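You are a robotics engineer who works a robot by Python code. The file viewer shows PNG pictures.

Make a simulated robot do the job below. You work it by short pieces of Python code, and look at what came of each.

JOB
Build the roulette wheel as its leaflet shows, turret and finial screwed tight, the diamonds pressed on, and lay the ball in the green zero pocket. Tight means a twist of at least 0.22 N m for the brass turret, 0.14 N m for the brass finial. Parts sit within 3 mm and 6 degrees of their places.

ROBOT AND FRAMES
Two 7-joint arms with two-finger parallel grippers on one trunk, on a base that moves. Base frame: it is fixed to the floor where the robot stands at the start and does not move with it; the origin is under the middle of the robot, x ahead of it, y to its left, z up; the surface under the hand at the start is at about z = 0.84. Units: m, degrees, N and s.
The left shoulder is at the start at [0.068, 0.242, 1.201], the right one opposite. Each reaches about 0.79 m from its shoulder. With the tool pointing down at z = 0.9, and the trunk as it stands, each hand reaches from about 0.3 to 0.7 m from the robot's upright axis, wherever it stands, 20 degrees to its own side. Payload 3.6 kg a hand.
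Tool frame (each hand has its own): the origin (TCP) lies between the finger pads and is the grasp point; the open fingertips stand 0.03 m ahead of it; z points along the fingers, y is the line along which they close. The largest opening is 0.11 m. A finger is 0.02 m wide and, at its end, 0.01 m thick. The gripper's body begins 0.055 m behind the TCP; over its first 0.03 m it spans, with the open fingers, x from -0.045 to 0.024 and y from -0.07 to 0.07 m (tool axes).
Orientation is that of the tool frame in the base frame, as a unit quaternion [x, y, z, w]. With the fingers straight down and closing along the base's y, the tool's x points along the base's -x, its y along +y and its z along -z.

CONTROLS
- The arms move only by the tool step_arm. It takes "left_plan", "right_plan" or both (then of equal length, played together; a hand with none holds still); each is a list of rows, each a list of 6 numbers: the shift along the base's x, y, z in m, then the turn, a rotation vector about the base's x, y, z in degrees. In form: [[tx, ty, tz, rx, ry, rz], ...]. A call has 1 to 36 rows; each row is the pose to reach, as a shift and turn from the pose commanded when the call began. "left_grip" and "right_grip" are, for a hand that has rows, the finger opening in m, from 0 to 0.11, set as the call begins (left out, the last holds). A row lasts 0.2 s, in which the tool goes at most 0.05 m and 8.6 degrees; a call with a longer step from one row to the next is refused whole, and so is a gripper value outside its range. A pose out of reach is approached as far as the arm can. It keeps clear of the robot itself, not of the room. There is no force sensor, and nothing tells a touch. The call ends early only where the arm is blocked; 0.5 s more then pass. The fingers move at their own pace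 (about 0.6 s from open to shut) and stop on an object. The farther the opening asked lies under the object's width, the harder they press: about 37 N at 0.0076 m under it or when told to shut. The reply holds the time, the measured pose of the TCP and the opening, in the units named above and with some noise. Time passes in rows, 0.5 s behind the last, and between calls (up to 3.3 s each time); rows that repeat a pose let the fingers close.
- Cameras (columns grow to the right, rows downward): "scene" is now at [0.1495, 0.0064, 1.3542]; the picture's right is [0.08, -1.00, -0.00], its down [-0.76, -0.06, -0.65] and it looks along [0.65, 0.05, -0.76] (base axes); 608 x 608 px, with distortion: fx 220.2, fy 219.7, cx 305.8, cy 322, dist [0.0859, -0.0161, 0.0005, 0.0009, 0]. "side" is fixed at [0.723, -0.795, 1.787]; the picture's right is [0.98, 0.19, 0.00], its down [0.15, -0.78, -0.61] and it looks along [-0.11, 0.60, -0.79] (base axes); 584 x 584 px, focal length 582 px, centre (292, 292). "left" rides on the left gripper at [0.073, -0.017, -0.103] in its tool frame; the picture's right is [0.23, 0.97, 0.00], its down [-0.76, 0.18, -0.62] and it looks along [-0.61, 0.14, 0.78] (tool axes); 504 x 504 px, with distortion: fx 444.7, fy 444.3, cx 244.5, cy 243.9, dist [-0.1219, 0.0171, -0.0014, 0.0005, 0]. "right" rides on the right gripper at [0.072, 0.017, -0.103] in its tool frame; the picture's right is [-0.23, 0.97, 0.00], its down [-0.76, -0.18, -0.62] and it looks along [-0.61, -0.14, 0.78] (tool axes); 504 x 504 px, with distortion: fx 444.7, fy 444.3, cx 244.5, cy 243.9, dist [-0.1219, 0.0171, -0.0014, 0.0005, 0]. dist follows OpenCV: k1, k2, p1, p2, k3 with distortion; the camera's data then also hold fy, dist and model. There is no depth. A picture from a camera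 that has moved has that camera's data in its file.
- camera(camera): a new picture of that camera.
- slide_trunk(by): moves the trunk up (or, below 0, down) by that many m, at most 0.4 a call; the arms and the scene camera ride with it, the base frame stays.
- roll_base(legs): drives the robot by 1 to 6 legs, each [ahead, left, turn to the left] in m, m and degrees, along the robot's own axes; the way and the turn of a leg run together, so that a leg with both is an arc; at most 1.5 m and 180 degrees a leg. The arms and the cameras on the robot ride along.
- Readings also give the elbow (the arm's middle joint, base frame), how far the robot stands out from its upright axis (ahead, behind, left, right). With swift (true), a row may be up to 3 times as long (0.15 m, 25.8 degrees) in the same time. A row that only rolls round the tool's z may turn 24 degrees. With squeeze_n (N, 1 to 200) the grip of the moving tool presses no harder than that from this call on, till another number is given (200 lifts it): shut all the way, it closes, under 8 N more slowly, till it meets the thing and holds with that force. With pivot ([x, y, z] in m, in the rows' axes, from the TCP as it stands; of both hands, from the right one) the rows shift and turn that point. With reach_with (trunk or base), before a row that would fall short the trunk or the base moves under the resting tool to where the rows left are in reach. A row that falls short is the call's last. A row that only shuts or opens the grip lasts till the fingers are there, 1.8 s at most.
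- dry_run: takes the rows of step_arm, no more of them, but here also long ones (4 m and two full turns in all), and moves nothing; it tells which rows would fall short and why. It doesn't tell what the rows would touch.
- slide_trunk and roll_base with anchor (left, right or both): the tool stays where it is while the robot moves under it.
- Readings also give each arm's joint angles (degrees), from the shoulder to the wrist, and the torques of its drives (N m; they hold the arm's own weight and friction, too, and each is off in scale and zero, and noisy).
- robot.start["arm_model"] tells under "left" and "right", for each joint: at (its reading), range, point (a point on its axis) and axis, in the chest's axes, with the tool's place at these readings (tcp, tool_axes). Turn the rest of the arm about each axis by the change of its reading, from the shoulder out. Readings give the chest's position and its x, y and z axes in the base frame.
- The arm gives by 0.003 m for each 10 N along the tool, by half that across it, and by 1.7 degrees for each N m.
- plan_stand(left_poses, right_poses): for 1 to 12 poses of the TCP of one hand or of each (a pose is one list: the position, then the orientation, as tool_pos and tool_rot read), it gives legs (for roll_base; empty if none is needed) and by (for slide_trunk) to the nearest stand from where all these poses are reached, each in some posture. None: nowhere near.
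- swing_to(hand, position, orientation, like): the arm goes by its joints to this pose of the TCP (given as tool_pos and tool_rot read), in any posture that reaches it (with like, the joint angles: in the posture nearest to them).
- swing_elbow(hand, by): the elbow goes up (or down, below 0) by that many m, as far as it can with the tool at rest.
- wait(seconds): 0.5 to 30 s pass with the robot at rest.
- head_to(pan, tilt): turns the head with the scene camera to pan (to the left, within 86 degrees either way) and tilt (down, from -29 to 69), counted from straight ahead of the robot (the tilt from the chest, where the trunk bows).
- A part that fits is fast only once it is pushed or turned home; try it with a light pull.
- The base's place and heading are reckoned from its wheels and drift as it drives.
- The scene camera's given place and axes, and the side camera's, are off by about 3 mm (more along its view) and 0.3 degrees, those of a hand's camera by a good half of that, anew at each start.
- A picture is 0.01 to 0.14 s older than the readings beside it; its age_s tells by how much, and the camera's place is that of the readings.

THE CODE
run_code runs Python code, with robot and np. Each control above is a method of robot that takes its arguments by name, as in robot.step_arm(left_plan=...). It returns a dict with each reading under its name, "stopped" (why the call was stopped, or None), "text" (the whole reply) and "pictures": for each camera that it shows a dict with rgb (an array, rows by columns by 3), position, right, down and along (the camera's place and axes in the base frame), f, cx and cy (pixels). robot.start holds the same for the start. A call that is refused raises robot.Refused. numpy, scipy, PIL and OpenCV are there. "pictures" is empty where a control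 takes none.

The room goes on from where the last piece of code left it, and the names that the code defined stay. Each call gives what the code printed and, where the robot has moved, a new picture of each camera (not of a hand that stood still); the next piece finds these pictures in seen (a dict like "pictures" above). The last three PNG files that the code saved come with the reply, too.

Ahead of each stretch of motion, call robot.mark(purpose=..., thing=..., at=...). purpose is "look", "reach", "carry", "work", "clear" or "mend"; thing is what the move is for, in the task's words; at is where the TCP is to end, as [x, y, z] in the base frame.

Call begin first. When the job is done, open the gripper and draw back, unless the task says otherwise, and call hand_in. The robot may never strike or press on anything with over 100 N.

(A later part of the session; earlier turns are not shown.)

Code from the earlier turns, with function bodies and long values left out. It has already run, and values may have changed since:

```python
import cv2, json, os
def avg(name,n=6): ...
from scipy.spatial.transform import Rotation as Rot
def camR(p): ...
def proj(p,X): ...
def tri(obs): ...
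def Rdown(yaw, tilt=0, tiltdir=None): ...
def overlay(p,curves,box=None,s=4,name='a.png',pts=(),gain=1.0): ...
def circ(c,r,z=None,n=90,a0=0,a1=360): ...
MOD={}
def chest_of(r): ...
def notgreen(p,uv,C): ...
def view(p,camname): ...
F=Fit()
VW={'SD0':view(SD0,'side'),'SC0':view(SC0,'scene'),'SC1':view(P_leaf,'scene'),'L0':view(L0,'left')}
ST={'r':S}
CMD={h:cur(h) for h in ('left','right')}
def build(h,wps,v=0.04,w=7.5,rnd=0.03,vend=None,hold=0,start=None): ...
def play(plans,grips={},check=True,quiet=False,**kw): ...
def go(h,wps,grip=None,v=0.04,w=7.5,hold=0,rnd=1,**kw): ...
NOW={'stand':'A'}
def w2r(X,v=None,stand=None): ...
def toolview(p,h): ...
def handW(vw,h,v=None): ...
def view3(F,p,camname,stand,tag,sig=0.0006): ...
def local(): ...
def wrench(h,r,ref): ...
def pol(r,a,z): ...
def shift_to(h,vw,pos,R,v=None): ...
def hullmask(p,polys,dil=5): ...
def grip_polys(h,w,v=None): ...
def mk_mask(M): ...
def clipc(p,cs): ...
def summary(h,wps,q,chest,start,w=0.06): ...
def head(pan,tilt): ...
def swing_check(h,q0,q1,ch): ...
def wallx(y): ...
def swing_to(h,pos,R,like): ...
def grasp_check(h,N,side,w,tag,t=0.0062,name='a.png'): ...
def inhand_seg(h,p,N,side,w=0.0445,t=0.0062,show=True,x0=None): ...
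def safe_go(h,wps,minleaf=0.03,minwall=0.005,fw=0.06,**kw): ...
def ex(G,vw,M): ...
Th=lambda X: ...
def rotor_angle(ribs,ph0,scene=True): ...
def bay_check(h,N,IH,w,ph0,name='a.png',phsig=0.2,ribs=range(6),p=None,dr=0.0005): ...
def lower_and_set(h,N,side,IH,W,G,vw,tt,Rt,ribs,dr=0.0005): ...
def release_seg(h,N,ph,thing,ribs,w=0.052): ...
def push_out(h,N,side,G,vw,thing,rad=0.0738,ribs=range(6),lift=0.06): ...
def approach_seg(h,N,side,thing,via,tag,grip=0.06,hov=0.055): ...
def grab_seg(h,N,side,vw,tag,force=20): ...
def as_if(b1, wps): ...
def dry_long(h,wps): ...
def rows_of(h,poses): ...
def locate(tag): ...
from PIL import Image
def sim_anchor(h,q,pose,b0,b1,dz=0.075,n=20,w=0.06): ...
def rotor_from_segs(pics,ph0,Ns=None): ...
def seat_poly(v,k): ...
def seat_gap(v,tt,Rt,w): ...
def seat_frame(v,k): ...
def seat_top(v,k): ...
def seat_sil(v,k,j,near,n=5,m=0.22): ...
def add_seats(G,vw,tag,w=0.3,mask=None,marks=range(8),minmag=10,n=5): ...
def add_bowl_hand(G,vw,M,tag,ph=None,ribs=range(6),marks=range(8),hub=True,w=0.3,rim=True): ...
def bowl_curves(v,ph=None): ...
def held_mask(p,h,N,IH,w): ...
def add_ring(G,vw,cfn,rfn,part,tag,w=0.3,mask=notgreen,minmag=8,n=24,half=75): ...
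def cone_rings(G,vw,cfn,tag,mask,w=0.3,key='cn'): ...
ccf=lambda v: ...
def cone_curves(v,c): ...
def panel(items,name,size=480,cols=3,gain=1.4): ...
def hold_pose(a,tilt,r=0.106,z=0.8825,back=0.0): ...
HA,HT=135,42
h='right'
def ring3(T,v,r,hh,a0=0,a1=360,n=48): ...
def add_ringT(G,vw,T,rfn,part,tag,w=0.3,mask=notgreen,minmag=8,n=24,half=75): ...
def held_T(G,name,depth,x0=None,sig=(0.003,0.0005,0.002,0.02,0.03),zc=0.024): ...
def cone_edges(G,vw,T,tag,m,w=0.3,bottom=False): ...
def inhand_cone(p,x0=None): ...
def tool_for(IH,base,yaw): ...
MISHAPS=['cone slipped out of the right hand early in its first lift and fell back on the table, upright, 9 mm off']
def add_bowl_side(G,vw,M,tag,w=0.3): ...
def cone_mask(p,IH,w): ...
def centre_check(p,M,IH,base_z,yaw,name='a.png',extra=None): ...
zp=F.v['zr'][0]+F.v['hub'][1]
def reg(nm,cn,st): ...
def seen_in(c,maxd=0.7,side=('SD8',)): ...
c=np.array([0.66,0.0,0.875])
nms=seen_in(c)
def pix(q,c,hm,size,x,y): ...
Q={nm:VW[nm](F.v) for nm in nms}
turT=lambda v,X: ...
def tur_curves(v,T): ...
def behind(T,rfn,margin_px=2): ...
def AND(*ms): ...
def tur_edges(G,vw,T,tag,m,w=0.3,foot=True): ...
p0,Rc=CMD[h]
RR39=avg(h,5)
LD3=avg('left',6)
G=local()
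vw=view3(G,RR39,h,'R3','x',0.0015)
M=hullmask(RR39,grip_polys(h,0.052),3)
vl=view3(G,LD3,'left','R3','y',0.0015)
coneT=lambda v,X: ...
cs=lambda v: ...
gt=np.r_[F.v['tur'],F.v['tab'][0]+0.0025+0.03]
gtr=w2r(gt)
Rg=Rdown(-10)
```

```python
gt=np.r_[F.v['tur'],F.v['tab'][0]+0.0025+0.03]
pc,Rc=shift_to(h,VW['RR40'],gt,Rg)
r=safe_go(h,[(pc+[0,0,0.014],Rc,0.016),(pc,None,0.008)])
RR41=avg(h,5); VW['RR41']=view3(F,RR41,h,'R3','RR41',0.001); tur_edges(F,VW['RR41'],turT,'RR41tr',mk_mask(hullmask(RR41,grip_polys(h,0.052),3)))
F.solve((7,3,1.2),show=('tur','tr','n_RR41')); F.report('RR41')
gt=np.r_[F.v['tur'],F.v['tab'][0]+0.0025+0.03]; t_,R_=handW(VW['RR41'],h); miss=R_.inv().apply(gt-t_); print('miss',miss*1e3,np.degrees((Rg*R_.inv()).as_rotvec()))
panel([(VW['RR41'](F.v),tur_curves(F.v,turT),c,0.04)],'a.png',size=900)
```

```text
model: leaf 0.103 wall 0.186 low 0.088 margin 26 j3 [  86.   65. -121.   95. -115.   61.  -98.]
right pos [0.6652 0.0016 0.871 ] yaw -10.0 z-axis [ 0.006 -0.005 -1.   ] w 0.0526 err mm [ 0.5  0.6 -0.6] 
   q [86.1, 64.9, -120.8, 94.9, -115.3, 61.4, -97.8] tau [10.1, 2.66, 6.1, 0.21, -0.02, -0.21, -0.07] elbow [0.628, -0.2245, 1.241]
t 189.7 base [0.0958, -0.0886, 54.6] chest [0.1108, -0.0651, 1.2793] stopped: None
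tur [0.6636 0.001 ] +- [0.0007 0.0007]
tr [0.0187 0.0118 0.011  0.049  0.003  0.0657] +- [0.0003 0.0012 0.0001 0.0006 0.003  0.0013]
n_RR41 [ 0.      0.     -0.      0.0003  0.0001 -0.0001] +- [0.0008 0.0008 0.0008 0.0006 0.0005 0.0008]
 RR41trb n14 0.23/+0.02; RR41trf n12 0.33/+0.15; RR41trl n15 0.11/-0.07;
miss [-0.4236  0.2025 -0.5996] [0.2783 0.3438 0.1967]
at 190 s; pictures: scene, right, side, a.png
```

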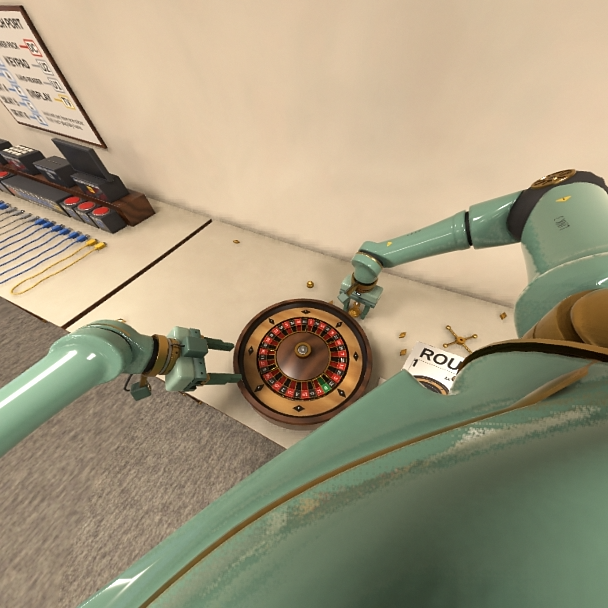

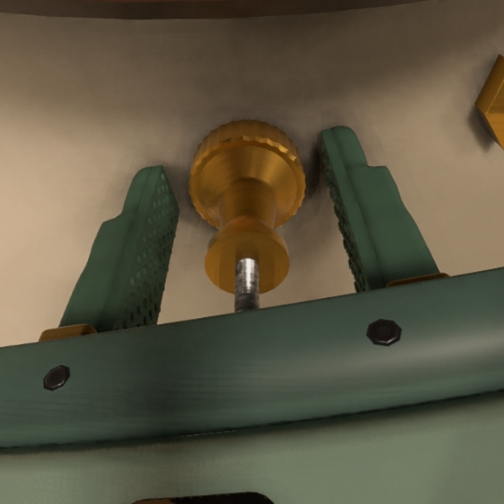

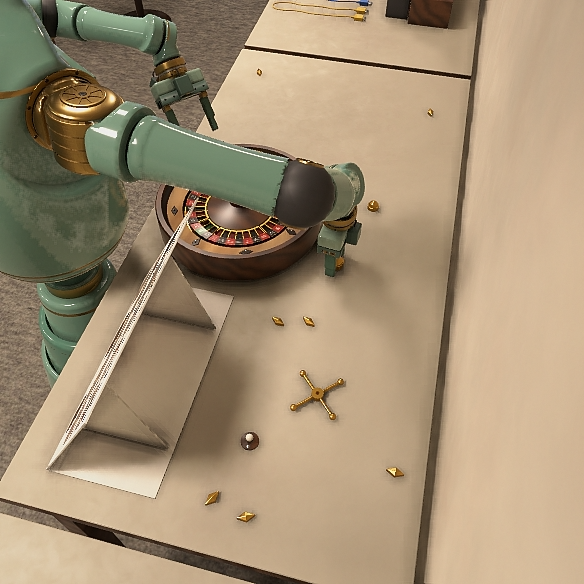

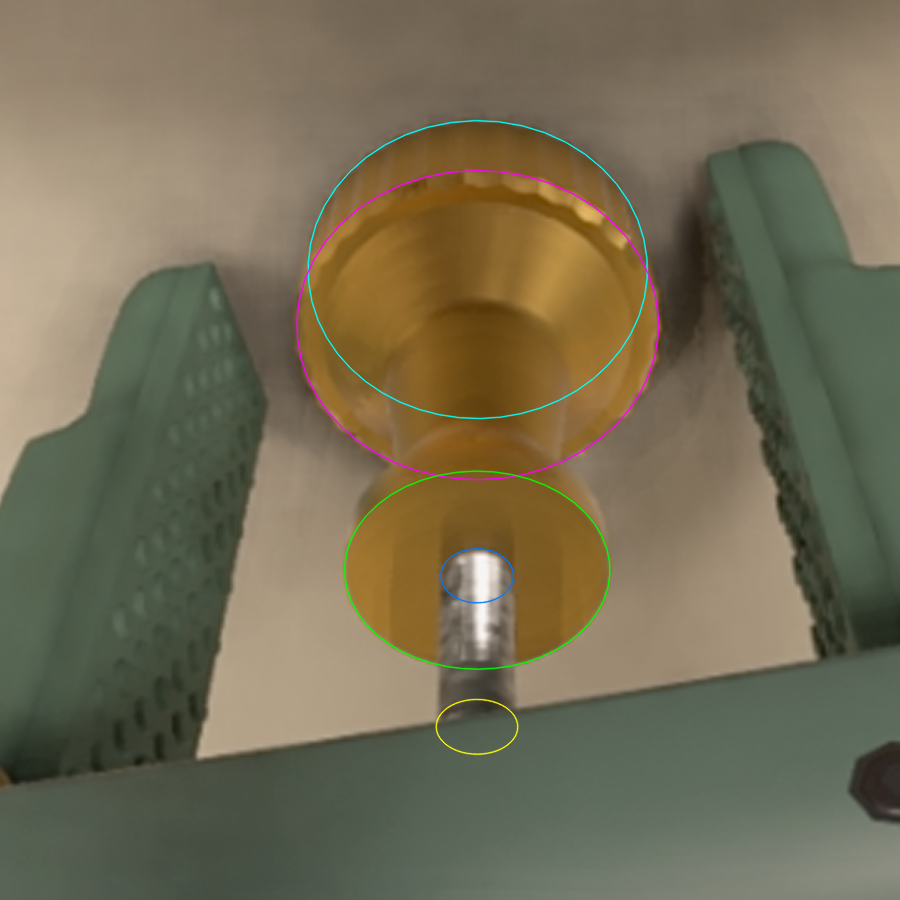

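```python
pc,Rc=shift_to(h,VW['RR41'],gt,Rg)
r=play({h:[(pc,Rc)]*3},{h:0.0},squeeze_n=200); W=r[h+'_gripper_width']
def inhand_tur(p,x0=None,show=True):
    G=local(); tv=toolview(p,'right'); T,pose=held_T(G,'ih',0.0325,x0,zc=0.025); tur_edges(G,tv,T,'ih',mk_mask(hullmask(p,grip_polys('right',W),2)))
    G.solve((5,2.5,1.2),show=False)
    if show: print('in hand mm',(G.v['ih'][:3]*1e3).round(2),'deg',np.degrees(G.v['ih'][3:]).round(2),'sd',(G.sd['ih'][:3]*1e3).round(2),np.degrees(G.sd['ih'][3:]).round(2)); G.report()
    return pose(G.v),G.v['ih'].copy()
RR42=avg(h,5); IH,ih=inhand_tur(RR42)
ZC=zp+F.v['cn'][3]; ZS=F.v['zr'][0]+F.v['hub'][3]; print('collar top',ZC,'stud top',ZS)
Y0=85
tt,Rt=tool_for(IH,np.r_[F.v['B'],ZS],Y0); hov=w2r(tt)+[0,0,0.012]
p0=CMD[h][0]; ch=chest_of(ST['r'])
wr=[(p0+[0,0,0.012],None,0.008),(p0+[-0.003,0,0.075],Rdown(0),0.03),((0.60,0.028,0.985),Rdown(30)),(hov+[0.02,-0.008,0.02],Rdown(Y0-5)),(hov,Rt,0.012)]
q1,st=summary(h,[(w_[0],w_[1]) for w_ in wr],np.array(ST['r']['right_joint angles']),ch,CMD[h],w=0.04)
summary(h,[(hov-[0,0,0.012+0.002*k],Rdown(Y0-50*k)) for k in range(1,7)],q1,ch,st,w=0.04)
hp=hold_pose(HA,HT,r=0.100,z=0.8844); hpr=(w2r(hp[0]),hp[1])
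summary('left',[(hpr[0]+[0,0,0.006],hpr[1])],np.array(ST['r']['left_joint angles']),ch,CMD['left'],w=0.07)
a=build(h,wr,v=0.04,w=8.2); b=build('left',[(hpr[0]+pol(0.01,HA,0.03),hpr[1],0.02),(hpr[0]+[0,0,0.006],None,0.008)]); print(len(a),len(b))
b=[CMD['left']]*(len(a)-len(b))+b
a2=a+[(hov-[0,0,0.012],Rt)]+[(hov-[0,0,0.014],Rdown(Y0-20*k)) for k in range(1,16)]
print(robot.dry_run(right_plan=rows_of(h,a2),left_plan=rows_of('left',b+[b[-1]]*(len(a2)-len(b))))['text'][:600])
```

```text
right pos [0.6656 0.0015 0.8714] yaw -9.8 z-axis [ 0.004  0.002 -1.   ] w 0.0374 err mm [ 0.5  0.4 -0.8] 
   q [86.1, 65.1, -120.7, 94.9, -114.9, 61.2, -98.4] tau [10.74, 1.97, 6.8, 0.09, -0.06, -0.11, -0.07] elbow [0.6281, -0.2221, 1.2394]
t 190.4 base [0.0958, -0.0886, 54.6] chest [0.1108, -0.0652, 1.2793] stopped: None
in hand mm [-0.3   0.02  0.03] deg [-0.16  0.14] sd [0.34 0.19 0.61] [0.34 0.5 ]
 ihb n12 0.08/+0.01; ihf n6 0.32/-0.11; ihl n15 0.11/+0.01;
collar top 0.9122780750649178 stud top 0.9236001510168498
    104/26j3 107/25j3 106/24j3 74/16j4 81/18j4 end [ 101.   42. -123.  126. -125.   76. -146.]
    87/18j4 95/19j4 81/19j4 67/16j5 52/9j5 34/0j5 end [  49.   44.  -67.  124. -163.  120.  119.]
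    230/37j4 end [ 52.  21. -78.  97.  90. -63. -18.]
18 9
every row is in reach
at 190 s; pictures: scene, right, side
```

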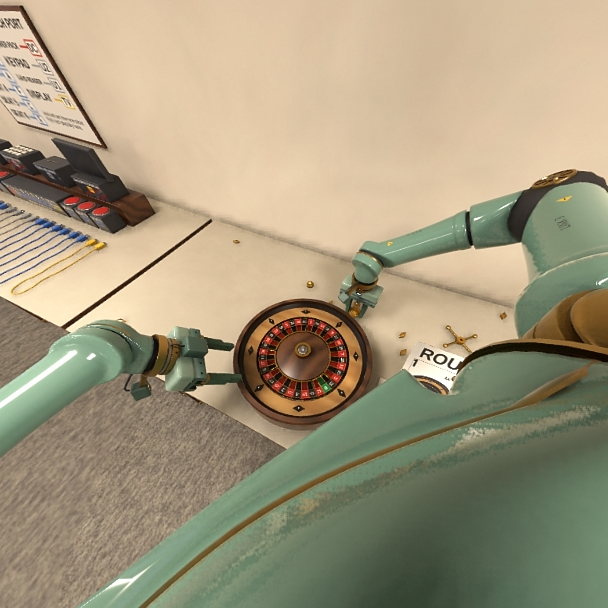

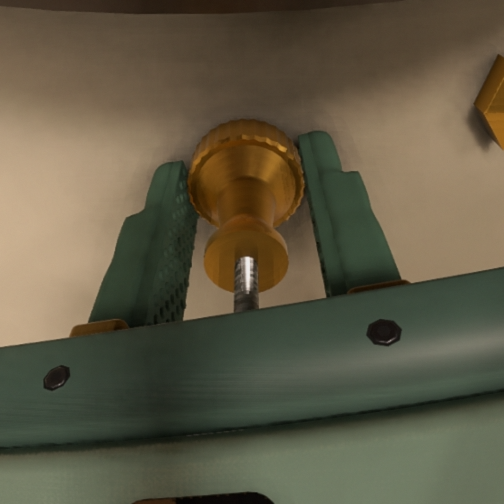

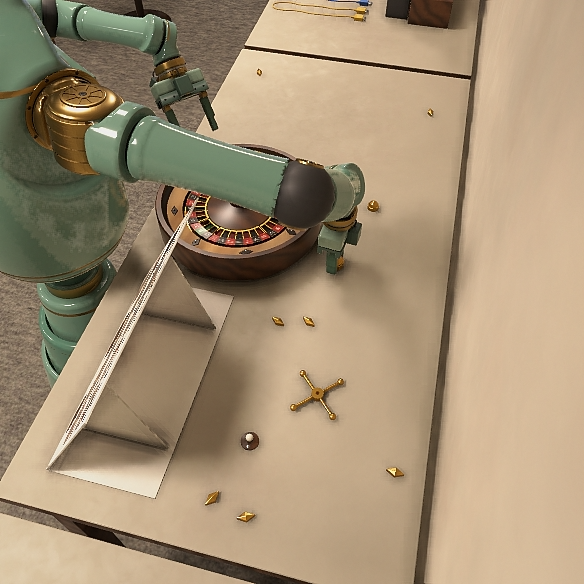

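```python
robot.mark(purpose="carry", thing="turret", at=list(w2r(tt)))
r=play({'right':a,'left':b})
assert r['right_gripper_width']>0.035
RR43=avg(h,5); LD4=avg('left',6); IH,ih=inhand_tur(RR43,ih)
Image.fromarray(LD4['rgb'][::-1,::-1]).resize((1100,1100),Image.BICUBIC).save('a.png')
```

```text
right pos [0.4389 0.0899 0.9678] yaw 84.9 z-axis [ 0.     0.003 -1.   ] w 0.0 err mm [ 0.2 -0.2 -0.3] 
   q [103.0, 41.7, -124.2, 126.7, -123.9, 74.7, -144.8] tau [11.11, -0.06, 6.21, 0.68, -0.13, -0.2, -0.02] elbow [0.6183, -0.0911, 1.2905]
left pos [0.3604 0.1699 0.9196] yaw -45.1 z-axis [ 0.468 -0.472 -0.747] w 0.0698 err mm [ 1.7 -0.   0.4] 
   q [53.0, 20.6, -78.0, 98.0, 90.4, -63.8, -16.7] tau [10.9, -2.13, 6.78, 3.18, 0.37, 0.41, -0.07] elbow [-0.0103, 0.3257, 1.079]
t 194.6 base [0.0958, -0.0886, 54.6] chest [0.1104, -0.0646, 1.274] stopped: None
Traceback (most recent call last):
  File "code135", line 4, in <module>
    assert r['right_gripper_width']>0.035
           ^^^^^^^^^^^^^^^^^^^^^^^^^^^^^^
AssertionError
at 195 s; pictures: scene, right, left, side
```

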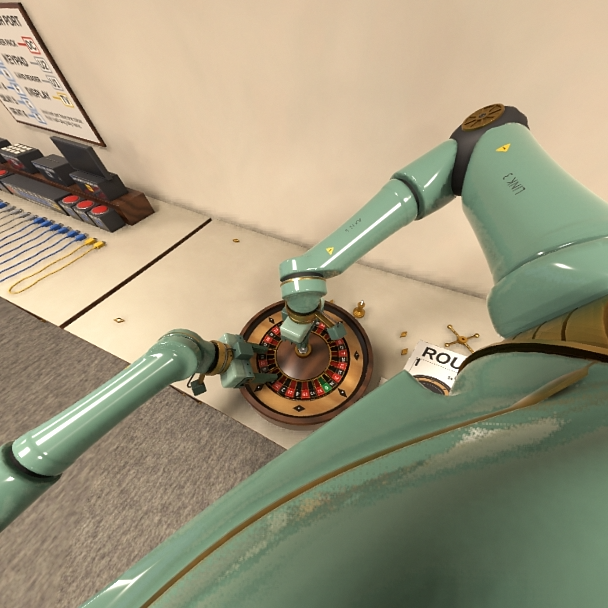

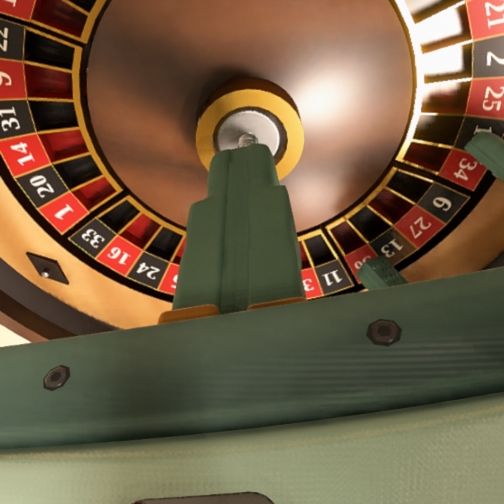

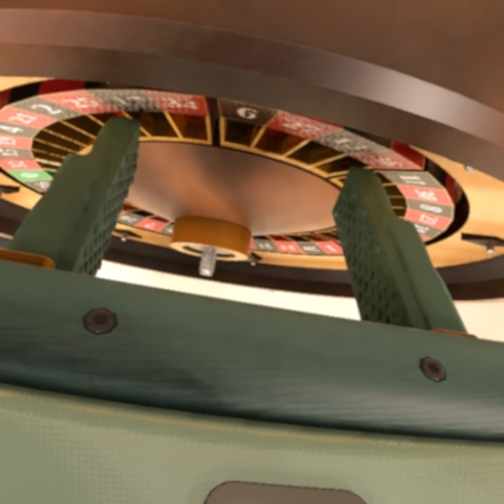

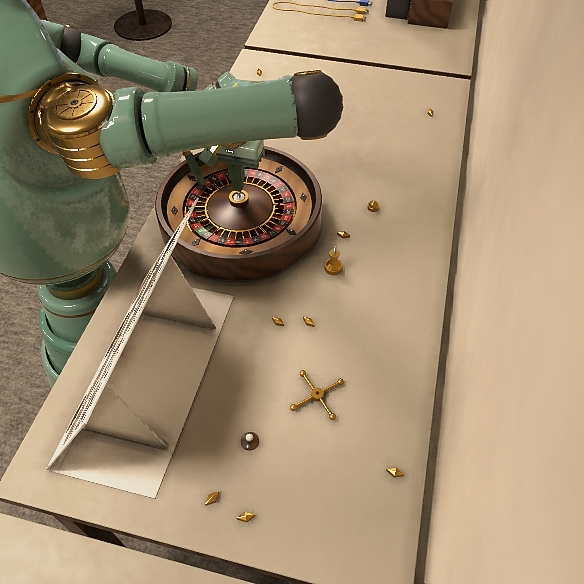

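```python
MISHAPS.append('turret slipped out of the right hand in its first lift, stayed upright on the table about 1 cm off')
RR43=avg('right',6); LD4=avg('left',6); SD9=avg('side',10); VW['SD9']=view(SD9,'side'); SCR5=avg('scene',8)
old=F.v['tur'].copy()
F.obs=[o for o in F.obs if 'tur' not in o['dep']]; F.prior['tr']=(F.v['tr'].copy(),np.array([0.0002,0.001,0.0001,0.0006,0.0005,0.001]))
F.v['tur']=old+[-0.003,-0.008]; F.prior['tur']=(F.v['tur'].copy(),np.array([0.01,0.01]))
tur_edges(F,VW['SD9'],turT,'SD9tr',notgreen); F.solve((4,2,1.2),show=('tur',)); F.report('SD9'); print(F.v['tur']-old)
panel([(VW['SD8'](F.v),tur_curves(F.v,turT),c,0.09),(VW['SD9'](F.v),tur_curves(F.v,turT),c,0.09)],'m.png',size=660,cols=2)
print(rows_of('right',a)[:1], [np.round(x[0],4) for x in a[:8]])
```

```text
tur [ 0.6622 -0.0112] +- [0.0011 0.0013]
 SD9trb n14 0.07/-0.05; SD9trf n5 0.54/-0.54; SD9trl n16 0.15/-0.08;
[-0.0014 -0.0121]
[[0.2263768052302964, -0.0890418828975616, -0.09337942812118405, 0.024534286965924815, 0.43578744590888613, -94.63594135441633]] [array([0.6651, 0.0011, 0.8748]), array([0.665 , 0.0011, 0.883 ]), array([0.6642, 0.0011, 0.9027]), array([0.6623, 0.0014, 0.9305]), array([0.6538, 0.0047, 0.9505]), array([0.6383, 0.0114, 0.9617]), array([0.6219, 0.0185, 0.9717]), array([0.6049, 0.0258, 0.9808])]
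at 195 s; pictures: m.png
```

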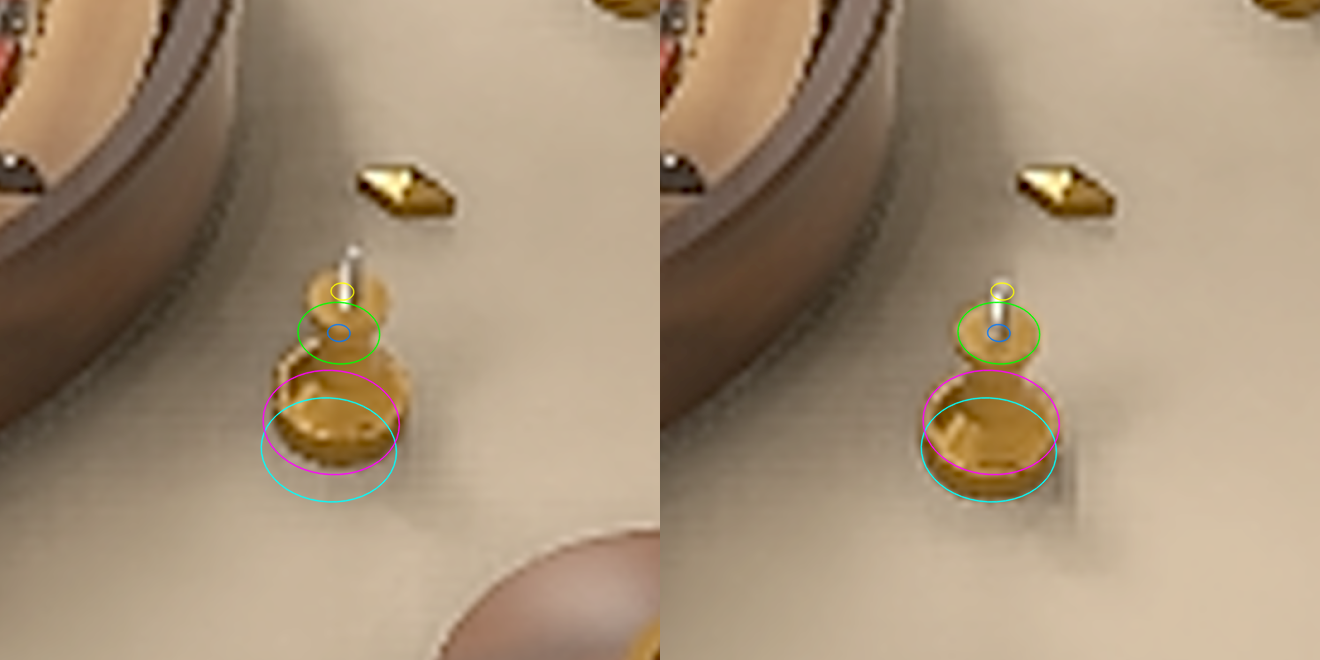

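```python
gt=np.r_[F.v['tur'],F.v['tab'][0]+0.002+0.03]; gtr=w2r(gt); Rg=Rdown(25); p0=CMD[h][0]
robot.mark(purpose="mend", thing="turret", at=list(gtr))
r=safe_go(h,[(p0+[0.03,-0.012,0.02],Rdown(77)),(gtr+[-0.04,0.018,0.115],Rdown(35)),(gtr+[0,0,0.085],Rg),(gtr+[0,0,0.03],Rg,0.02)],v=0.04,w=8.2,grip=0.052)
RR44=avg(h,5); VW['RR44']=view3(F,RR44,h,'R3','RR44',0.001); tur_edges(F,VW['RR44'],turT,'RR44tr',mk_mask(hullmask(RR44,grip_polys(h,0.052),3)))
F.solve((8,4,2,1.2),show=('tur','tr','n_RR44')); F.report('RR44')
c=np.r_[F.v['tur'],0.87]; panel([(VW['RR44'](F.v),tur_curves(F.v,turT),c,0.05)],'a.png',size=700)
```

```text
model: leaf 0.069 wall 0.180 low 0.117 margin 17 j4 [  97.   69. -129.  101. -114.   64. -134.]
right pos [ 0.6646 -0.0089  0.902 ] yaw 25.2 z-axis [-0.003 -0.005 -1.   ] w 0.0519 err mm [0.7 1.3 0.6] 
   q [95.5, 69.5, -125.8, 100.8, -114.8, 65.4, -134.8] tau [10.17, 1.15, 6.59, 0.55, -0.12, -0.16, 0.01] elbow [0.6291, -0.2451, 1.2582]
t 197.3 base [0.0958, -0.0886, 54.5] chest [0.1106, -0.0646, 1.274] stopped: None
tur [ 0.6621 -0.0117] +- [0.0009 0.001 ]
tr [0.0187 0.0115 0.011  0.0489 0.003  0.0657] +- [0.0002 0.0007 0.0001 0.0005 0.0005 0.001 ]
n_RR44 [-0.      0.      0.      0.0002  0.0003 -0.0002] +- [0.0008 0.0008 0.0008 0.0008 0.0007 0.0009]
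 RR44trb n13 0.14/-0.07; RR44trf n9 0.28/-0.22; RR44trl n15 0.11/-0.03;
at 197 s; pictures: scene, right, side, a.png
```

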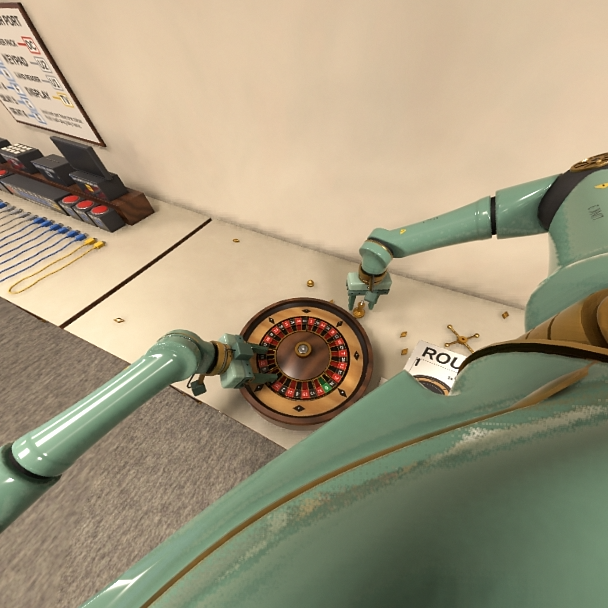

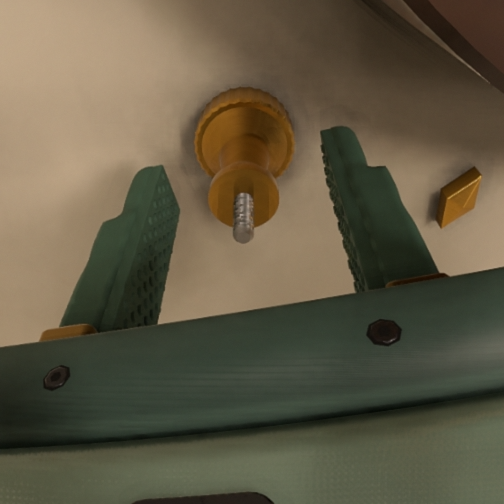

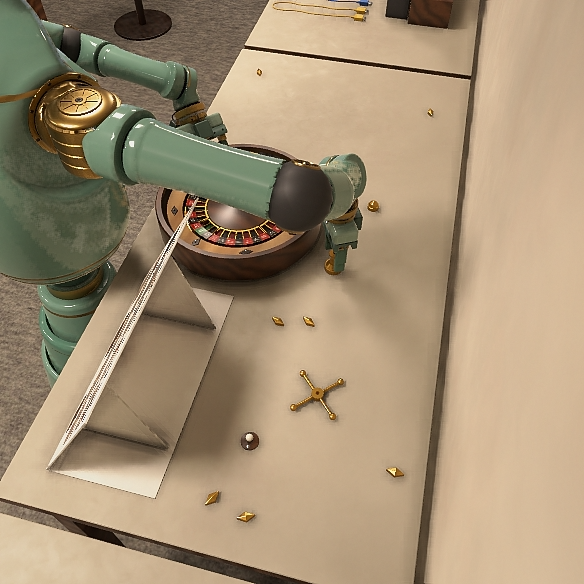

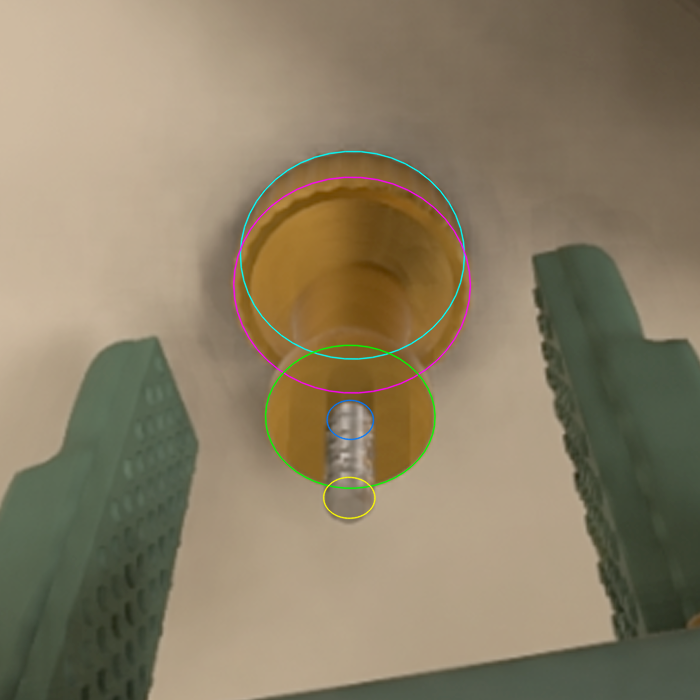

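```python
gt=np.r_[F.v['tur'],F.v['tab'][0]+0.002+0.03]
pc,Rc=shift_to(h,VW['RR44'],gt,Rg)
r=safe_go(h,[(pc+[0,0,0.012],Rc,0.012),(pc,None,0.008)],quiet=True)
p=avg(h,4); G=local(); vw=view3(G,p,h,'R3','x',0.001); tur_edges(G,vw,turT,'t',mk_mask(hullmask(p,grip_polys(h,0.052),3))); G.solve((7,3,1.2),show=False); G.report()
t_,R_=handW(vw,h,G.v); miss=R_.inv().apply(gt-t_); print('miss',miss*1e3); assert np.abs(miss).max()<0.003
pc,Rc=shift_to(h,vw,gt,Rg,G.v)
r=play({h:[(pc,Rc)]*3},{h:0.0},squeeze_n=200); W=r[h+'_gripper_width']
IH,ih=inhand_tur(avg(h,4))
robot.mark(purpose="carry", thing="turret", at=list(w2r(tt)))
r=go(h,[(pc+[0,0,0.008],None,0.004),(pc+[0,0,0.03],None,0.010)]); assert r[h+'_gripper_width']>0.035
IH,ih=inhand_tur(avg(h,4),ih)
r=go(h,[(pc+[-0.004,0,0.085],Rdown(32),0.015)]); assert r[h+'_gripper_width']>0.035
IH,ih=inhand_tur(avg(h,4),ih)
```

```text
model: leaf 0.101 wall 0.180 low 0.088 margin 21 j3 [  91.   67. -126.   97. -114.   60. -133.]
 tb n11 0.22/-0.07; tf n11 0.27/+0.08; tl n16 0.23/-0.23;
miss [ 0.0252 -0.0394  0.4024]
right pos [ 0.6642 -0.0102  0.8711] yaw 25.2 z-axis [ 0.004  0.001 -1.   ] w 0.0374 err mm [ 0.8  0.9 -0.7] 
   q [90.5, 67.2, -125.4, 97.8, -114.8, 60.0, -132.3] tau [9.02, 1.14, 5.27, 0.67, 0.03, 0.06, 0.05] elbow [0.629, -0.2329, 1.2439]
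t 199.4 base [0.0958, -0.0886, 54.6] chest [0.1106, -0.0646, 1.274] stopped: None
in hand mm [-0.07 -0.09 -0.23] deg [-0.16  0.45] sd [0.37 0.23 0.64] [0.38 0.43]
 ihb n10 0.13/-0.06; ihf n6 0.54/-0.34; ihl n17 0.07/+0.03;
right pos [ 0.6643 -0.0121  0.9014] yaw 25.2 z-axis [ 0.002  0.    -1.   ] w 0.0374 err mm [ 0.9 -1.  -0.4] 
   q [95.0, 70.0, -125.1, 101.4, -115.8, 65.7, -134.5] tau [10.7, 0.6, 7.1, 0.05, -0.01, -0.04, -0.03] elbow [0.6263, -0.249, 1.257]
t 201.0 base [0.0958, -0.0886, 54.6] chest [0.1107, -0.0646, 1.274] stopped: None
in hand mm [-0.11 -0.12 -0.32] deg [-0.13  0.28] sd [0.36 0.18 0.6 ] [0.33 0.43]
 ihb n11 0.11/-0.04; ihf n7 0.29/+0.07; ihl n16 0.07/-0.03;
right pos [ 0.6597 -0.011   0.9564] yaw 32.2 z-axis [-0.004  0.001 -1.   ] w 0.0374 err mm [ 0.3  0.1 -0.4] 
   q [103.3, 74.6, -124.1, 107.4, -117.0, 76.3, -145.4] tau [9.75, -1.13, 7.5, 0.18, -0.09, -0.03, -0.01] elbow [0.6252, -0.2698, 1.2723]
t 202.4 base [0.0958, -0.0886, 54.6] chest [0.1108, -0.0645, 1.274] stopped: None
in hand mm [-0.08 -0.12 -0.38] deg [-0.07  0.22] sd [0.34 0.18 0.59] [0.34 0.44]
 ihb n13 0.08/-0.02; ihf n7 0.28/-0.05; ihl n15 0.14/-0.07;
at 202 s; pictures: scene, right, side
```

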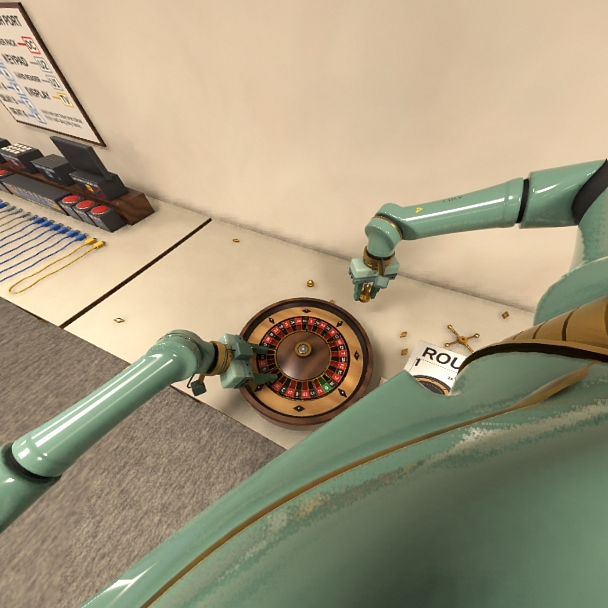

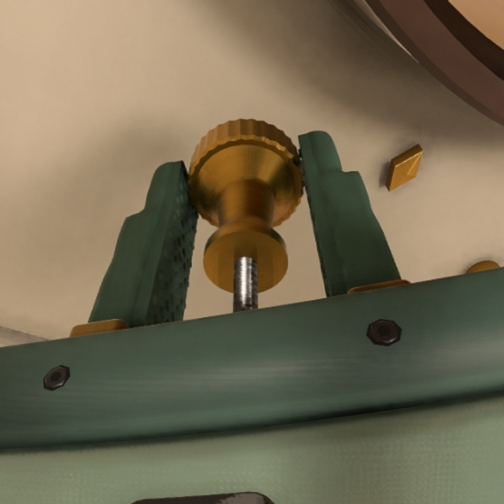

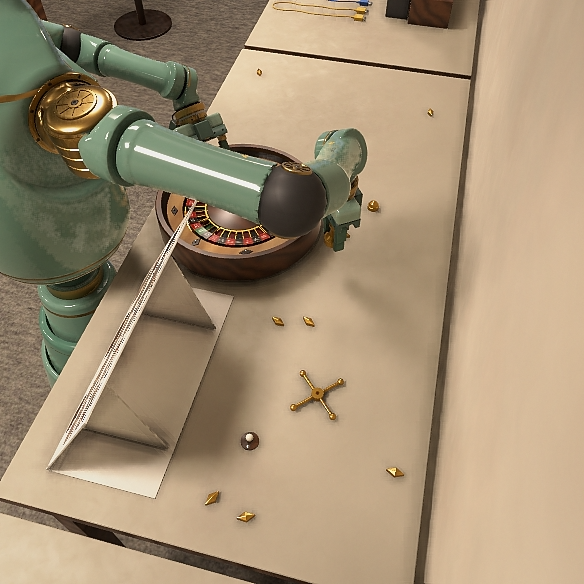

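```python
tt,Rt=tool_for(IH,np.r_[F.v['B'],ZS],Y0); hov=w2r(tt)+[0,0,0.008]
wr=[((0.61,0.012,0.975),Rdown(45)),(hov+[0.025,-0.011,0.016],Rdown(Y0-4)),(hov,Rt,0.01)]
r=safe_go(h,wr,v=0.028,w=6,fw=0.04); assert r[h+'_gripper_width']>0.035
RR45=avg(h,5); LD5=avg('left',6); IH,ih=inhand_tur(RR45,ih)
def left_view(G,p,tag='y',block=np.array([[120,245],[330,245],[330,340],[120,340]])):
    vl=view3(G,p,'left',NOW['stand'],tag,0.0015); M=hullmask(p,grip_polys('left',0.07)+[block],4); m=mk_mask(M)
    add_ring(G,vl,lambda v:np.r_[v['B'],0],lambda v:v['ap_in'],'far',tag+'in',0.3,m,minmag=12,n=70,half=125)
    add_ring(G,vl,lambda v:np.r_[v['B'],0],lambda v:v['ap_out'],'far',tag+'out',0.3,m,minmag=12,n=60,half=100)
    add_ring(G,vl,lambda v:np.r_[v['B'],0],lambda v:(v['cn'][0],zp+v['cn'][1]),'near',tag+'cone',0.2,m,minmag=8,n=20,half=50)
    add_seats(G,vl,tag+'mk',0.3,m,marks=[0,1,4,5,6,7]); return vl
G=local(); vl=left_view(G,LD5); G.solve((5,2.5,1.2),show=('n_y',)); G.report()
hp=hold_pose(HA,HT,r=0.100,z=0.8844); t_,R_=handW(vl,'left',G.v); print('left to go',((hp[0]-t_)*1e3).round(1),np.degrees((hp[1]*R_.inv()).as_rotvec()).round(2))
q=vl(G.v); c=np.r_[F.v['B'],0]
im=overlay(q,clipc(q,bowl_curves(G.v)[:2]+bowl_curves(G.v)[4:]+[circ(c,0.021,ZC),circ(c,0.004,ZS),circ(c,0.0187,ZS+0.008)]),(0,0,504,340),2.6,None); Image.fromarray(im[::-1,::-1]).save('a.png')
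```

```text
model: leaf 0.063 wall 0.187 low 0.176 margin 17 j4 [ 100.   43. -121.  126. -126.   77. -146.]
right pos [0.4377 0.0923 0.9634] yaw 85.1 z-axis [ 0.003  0.003 -1.   ] w 0.0374 err mm [-1.   2.1 -0.3] 
   q [98.9, 42.3, -121.0, 125.6, -126.5, 77.3, -146.5] tau [11.95, 1.19, 6.6, 1.13, -0.07, -0.19, -0.04] elbow [0.6189, -0.0956, 1.2783]
t 205.4 base [0.0958, -0.0886, 54.6] chest [0.1096, -0.0653, 1.2772] stopped: None
in hand mm [ 0.1  -0.06 -0.54] deg [-0.09  0.33] sd [0.41 0.21 0.69] [0.37 0.42]
 ihb n11 0.35/-0.08; ihf n6 0.47/+0.20; ihl n18 0.12/+0.02;
n_y [ 0.0001  0.     -0.0001  0.0002 -0.0006 -0.0003] +- [0.0008 0.0008 0.0007 0.0005 0.0002 0.0008]
 yin n16 0.25/+0.02; yout n7 0.15/+0.04; ycone n11 0.41/+0.41; ymk n21 0.17/-0.12;
left to go [-2.  -0.3 -5.6] [ 0.25 -0.13  0.42]
at 205 s; pictures: scene, right, side, a.png
```

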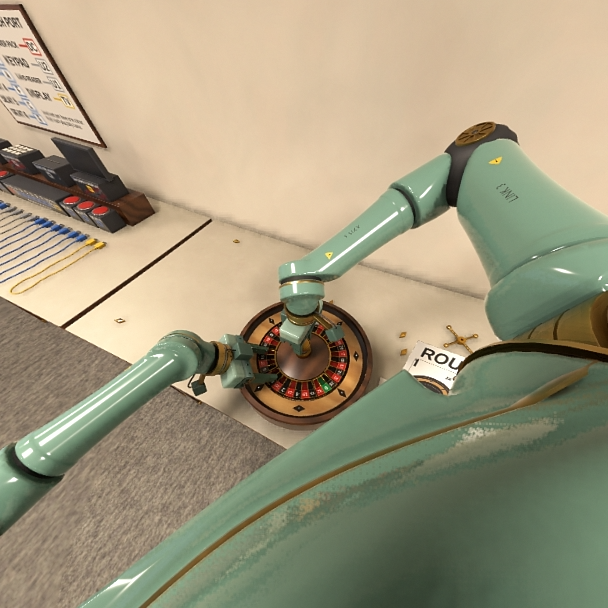

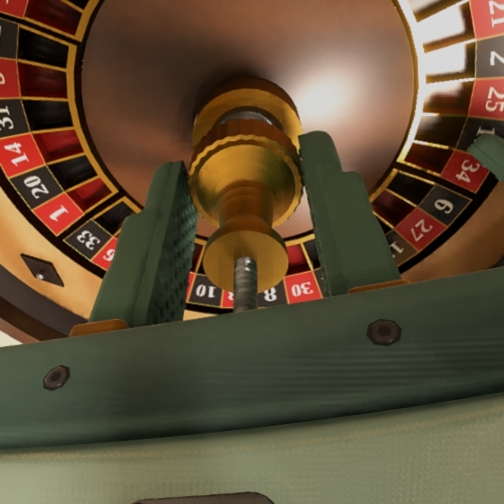

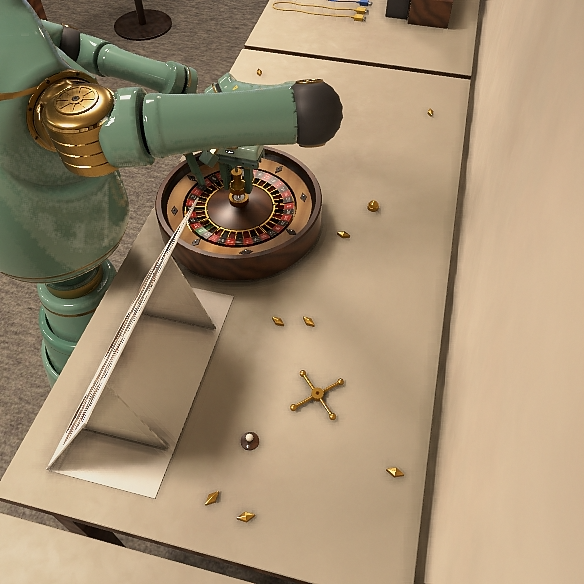

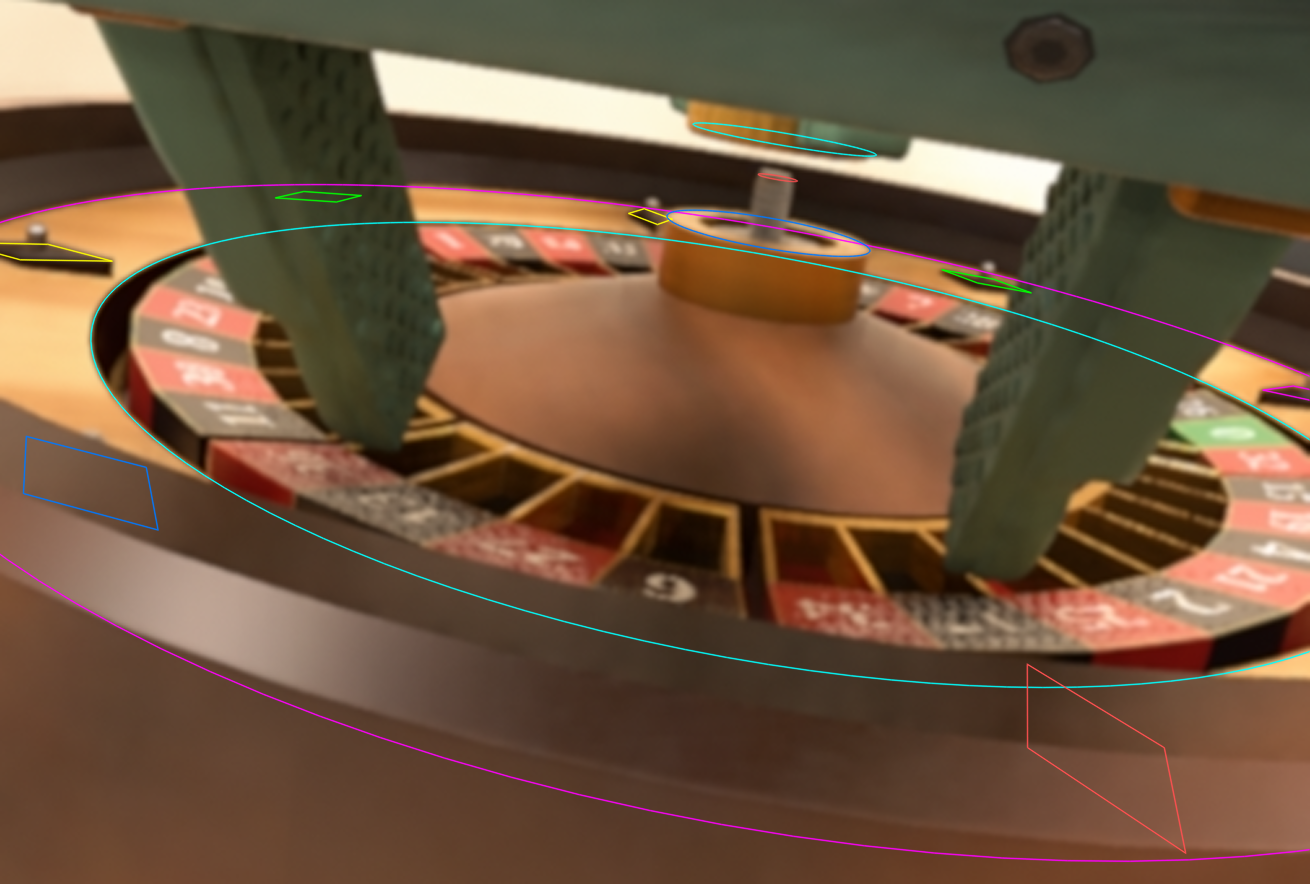

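```python
pl,Rl=shift_to('left',vl,hp[0],hp[1],G.v); refL=ST['r']
robot.mark(purpose="work", thing="rotor (hold it still for the turret)", at=list(pl))
r=go('left',[(pl+[0,0,0.002],Rl,0.003),(pl+[0,0,-0.001],None,0.002)]); print('left force',wrench('left',r,refL))
RR46=avg(h,5); LD6=avg('left',6)
G=local(); vl=left_view(G,LD6); G.solve((5,2.5,1.2),show=('n_y',)); G.report()
t_,R_=handW(vl,'left',G.v); print('left to go',((hp[0]-t_)*1e3).round(1))
d=np.abs(RR46['rgb'].astype(float)-RR45['rgb']).max(2); Image.fromarray(np.hstack([RR46['rgb'],np.repeat(np.clip(d*4,0,255).astype(np.uint8)[...,None],3,2)])).resize((1512,756)).save('b.png')
q=vl(G.v); im=overlay(q,clipc(q,bowl_curves(G.v)[:2]+bowl_curves(G.v)[4:]+[circ(c,0.021,ZC),circ(c,0.004,ZS),circ(c,0.0187,ZS+0.008)]),(0,0,504,340),2.6,None); Image.fromarray(im[::-1,::-1]).save('a.png')
```

```text
left pos [0.3583 0.1694 0.9123] yaw -45.0 z-axis [ 0.478 -0.468 -0.744] w 0.0698 err mm [ 1.6 -0.2 -0.3] 
   q [51.3, 20.8, -77.8, 97.3, 88.9, -62.5, -18.0] tau [9.68, -1.56, 5.24, 2.59, -0.05, 0.16, -0.16] elbow [-0.0124, 0.3233, 1.0739]
t 206.6 base [0.0958, -0.0886, 54.6] chest [0.1095, -0.0654, 1.2772] stopped: None
left force [-1.7  0.4  4.6]
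n_y [ 0.      0.0001  0.      0.0007  0.0007 -0.    ] +- [0.0008 0.0008 0.0008 0.0006 0.0003 0.0011]
 yin n11 0.11/-0.04; yout n5 0.31/-0.31; ycone n12 0.30/+0.30; ymk n14 0.34/-0.33;
left to go [ 1.  -0.1  0.5]
at 207 s; pictures: scene, left, side, b.png, a.png
```

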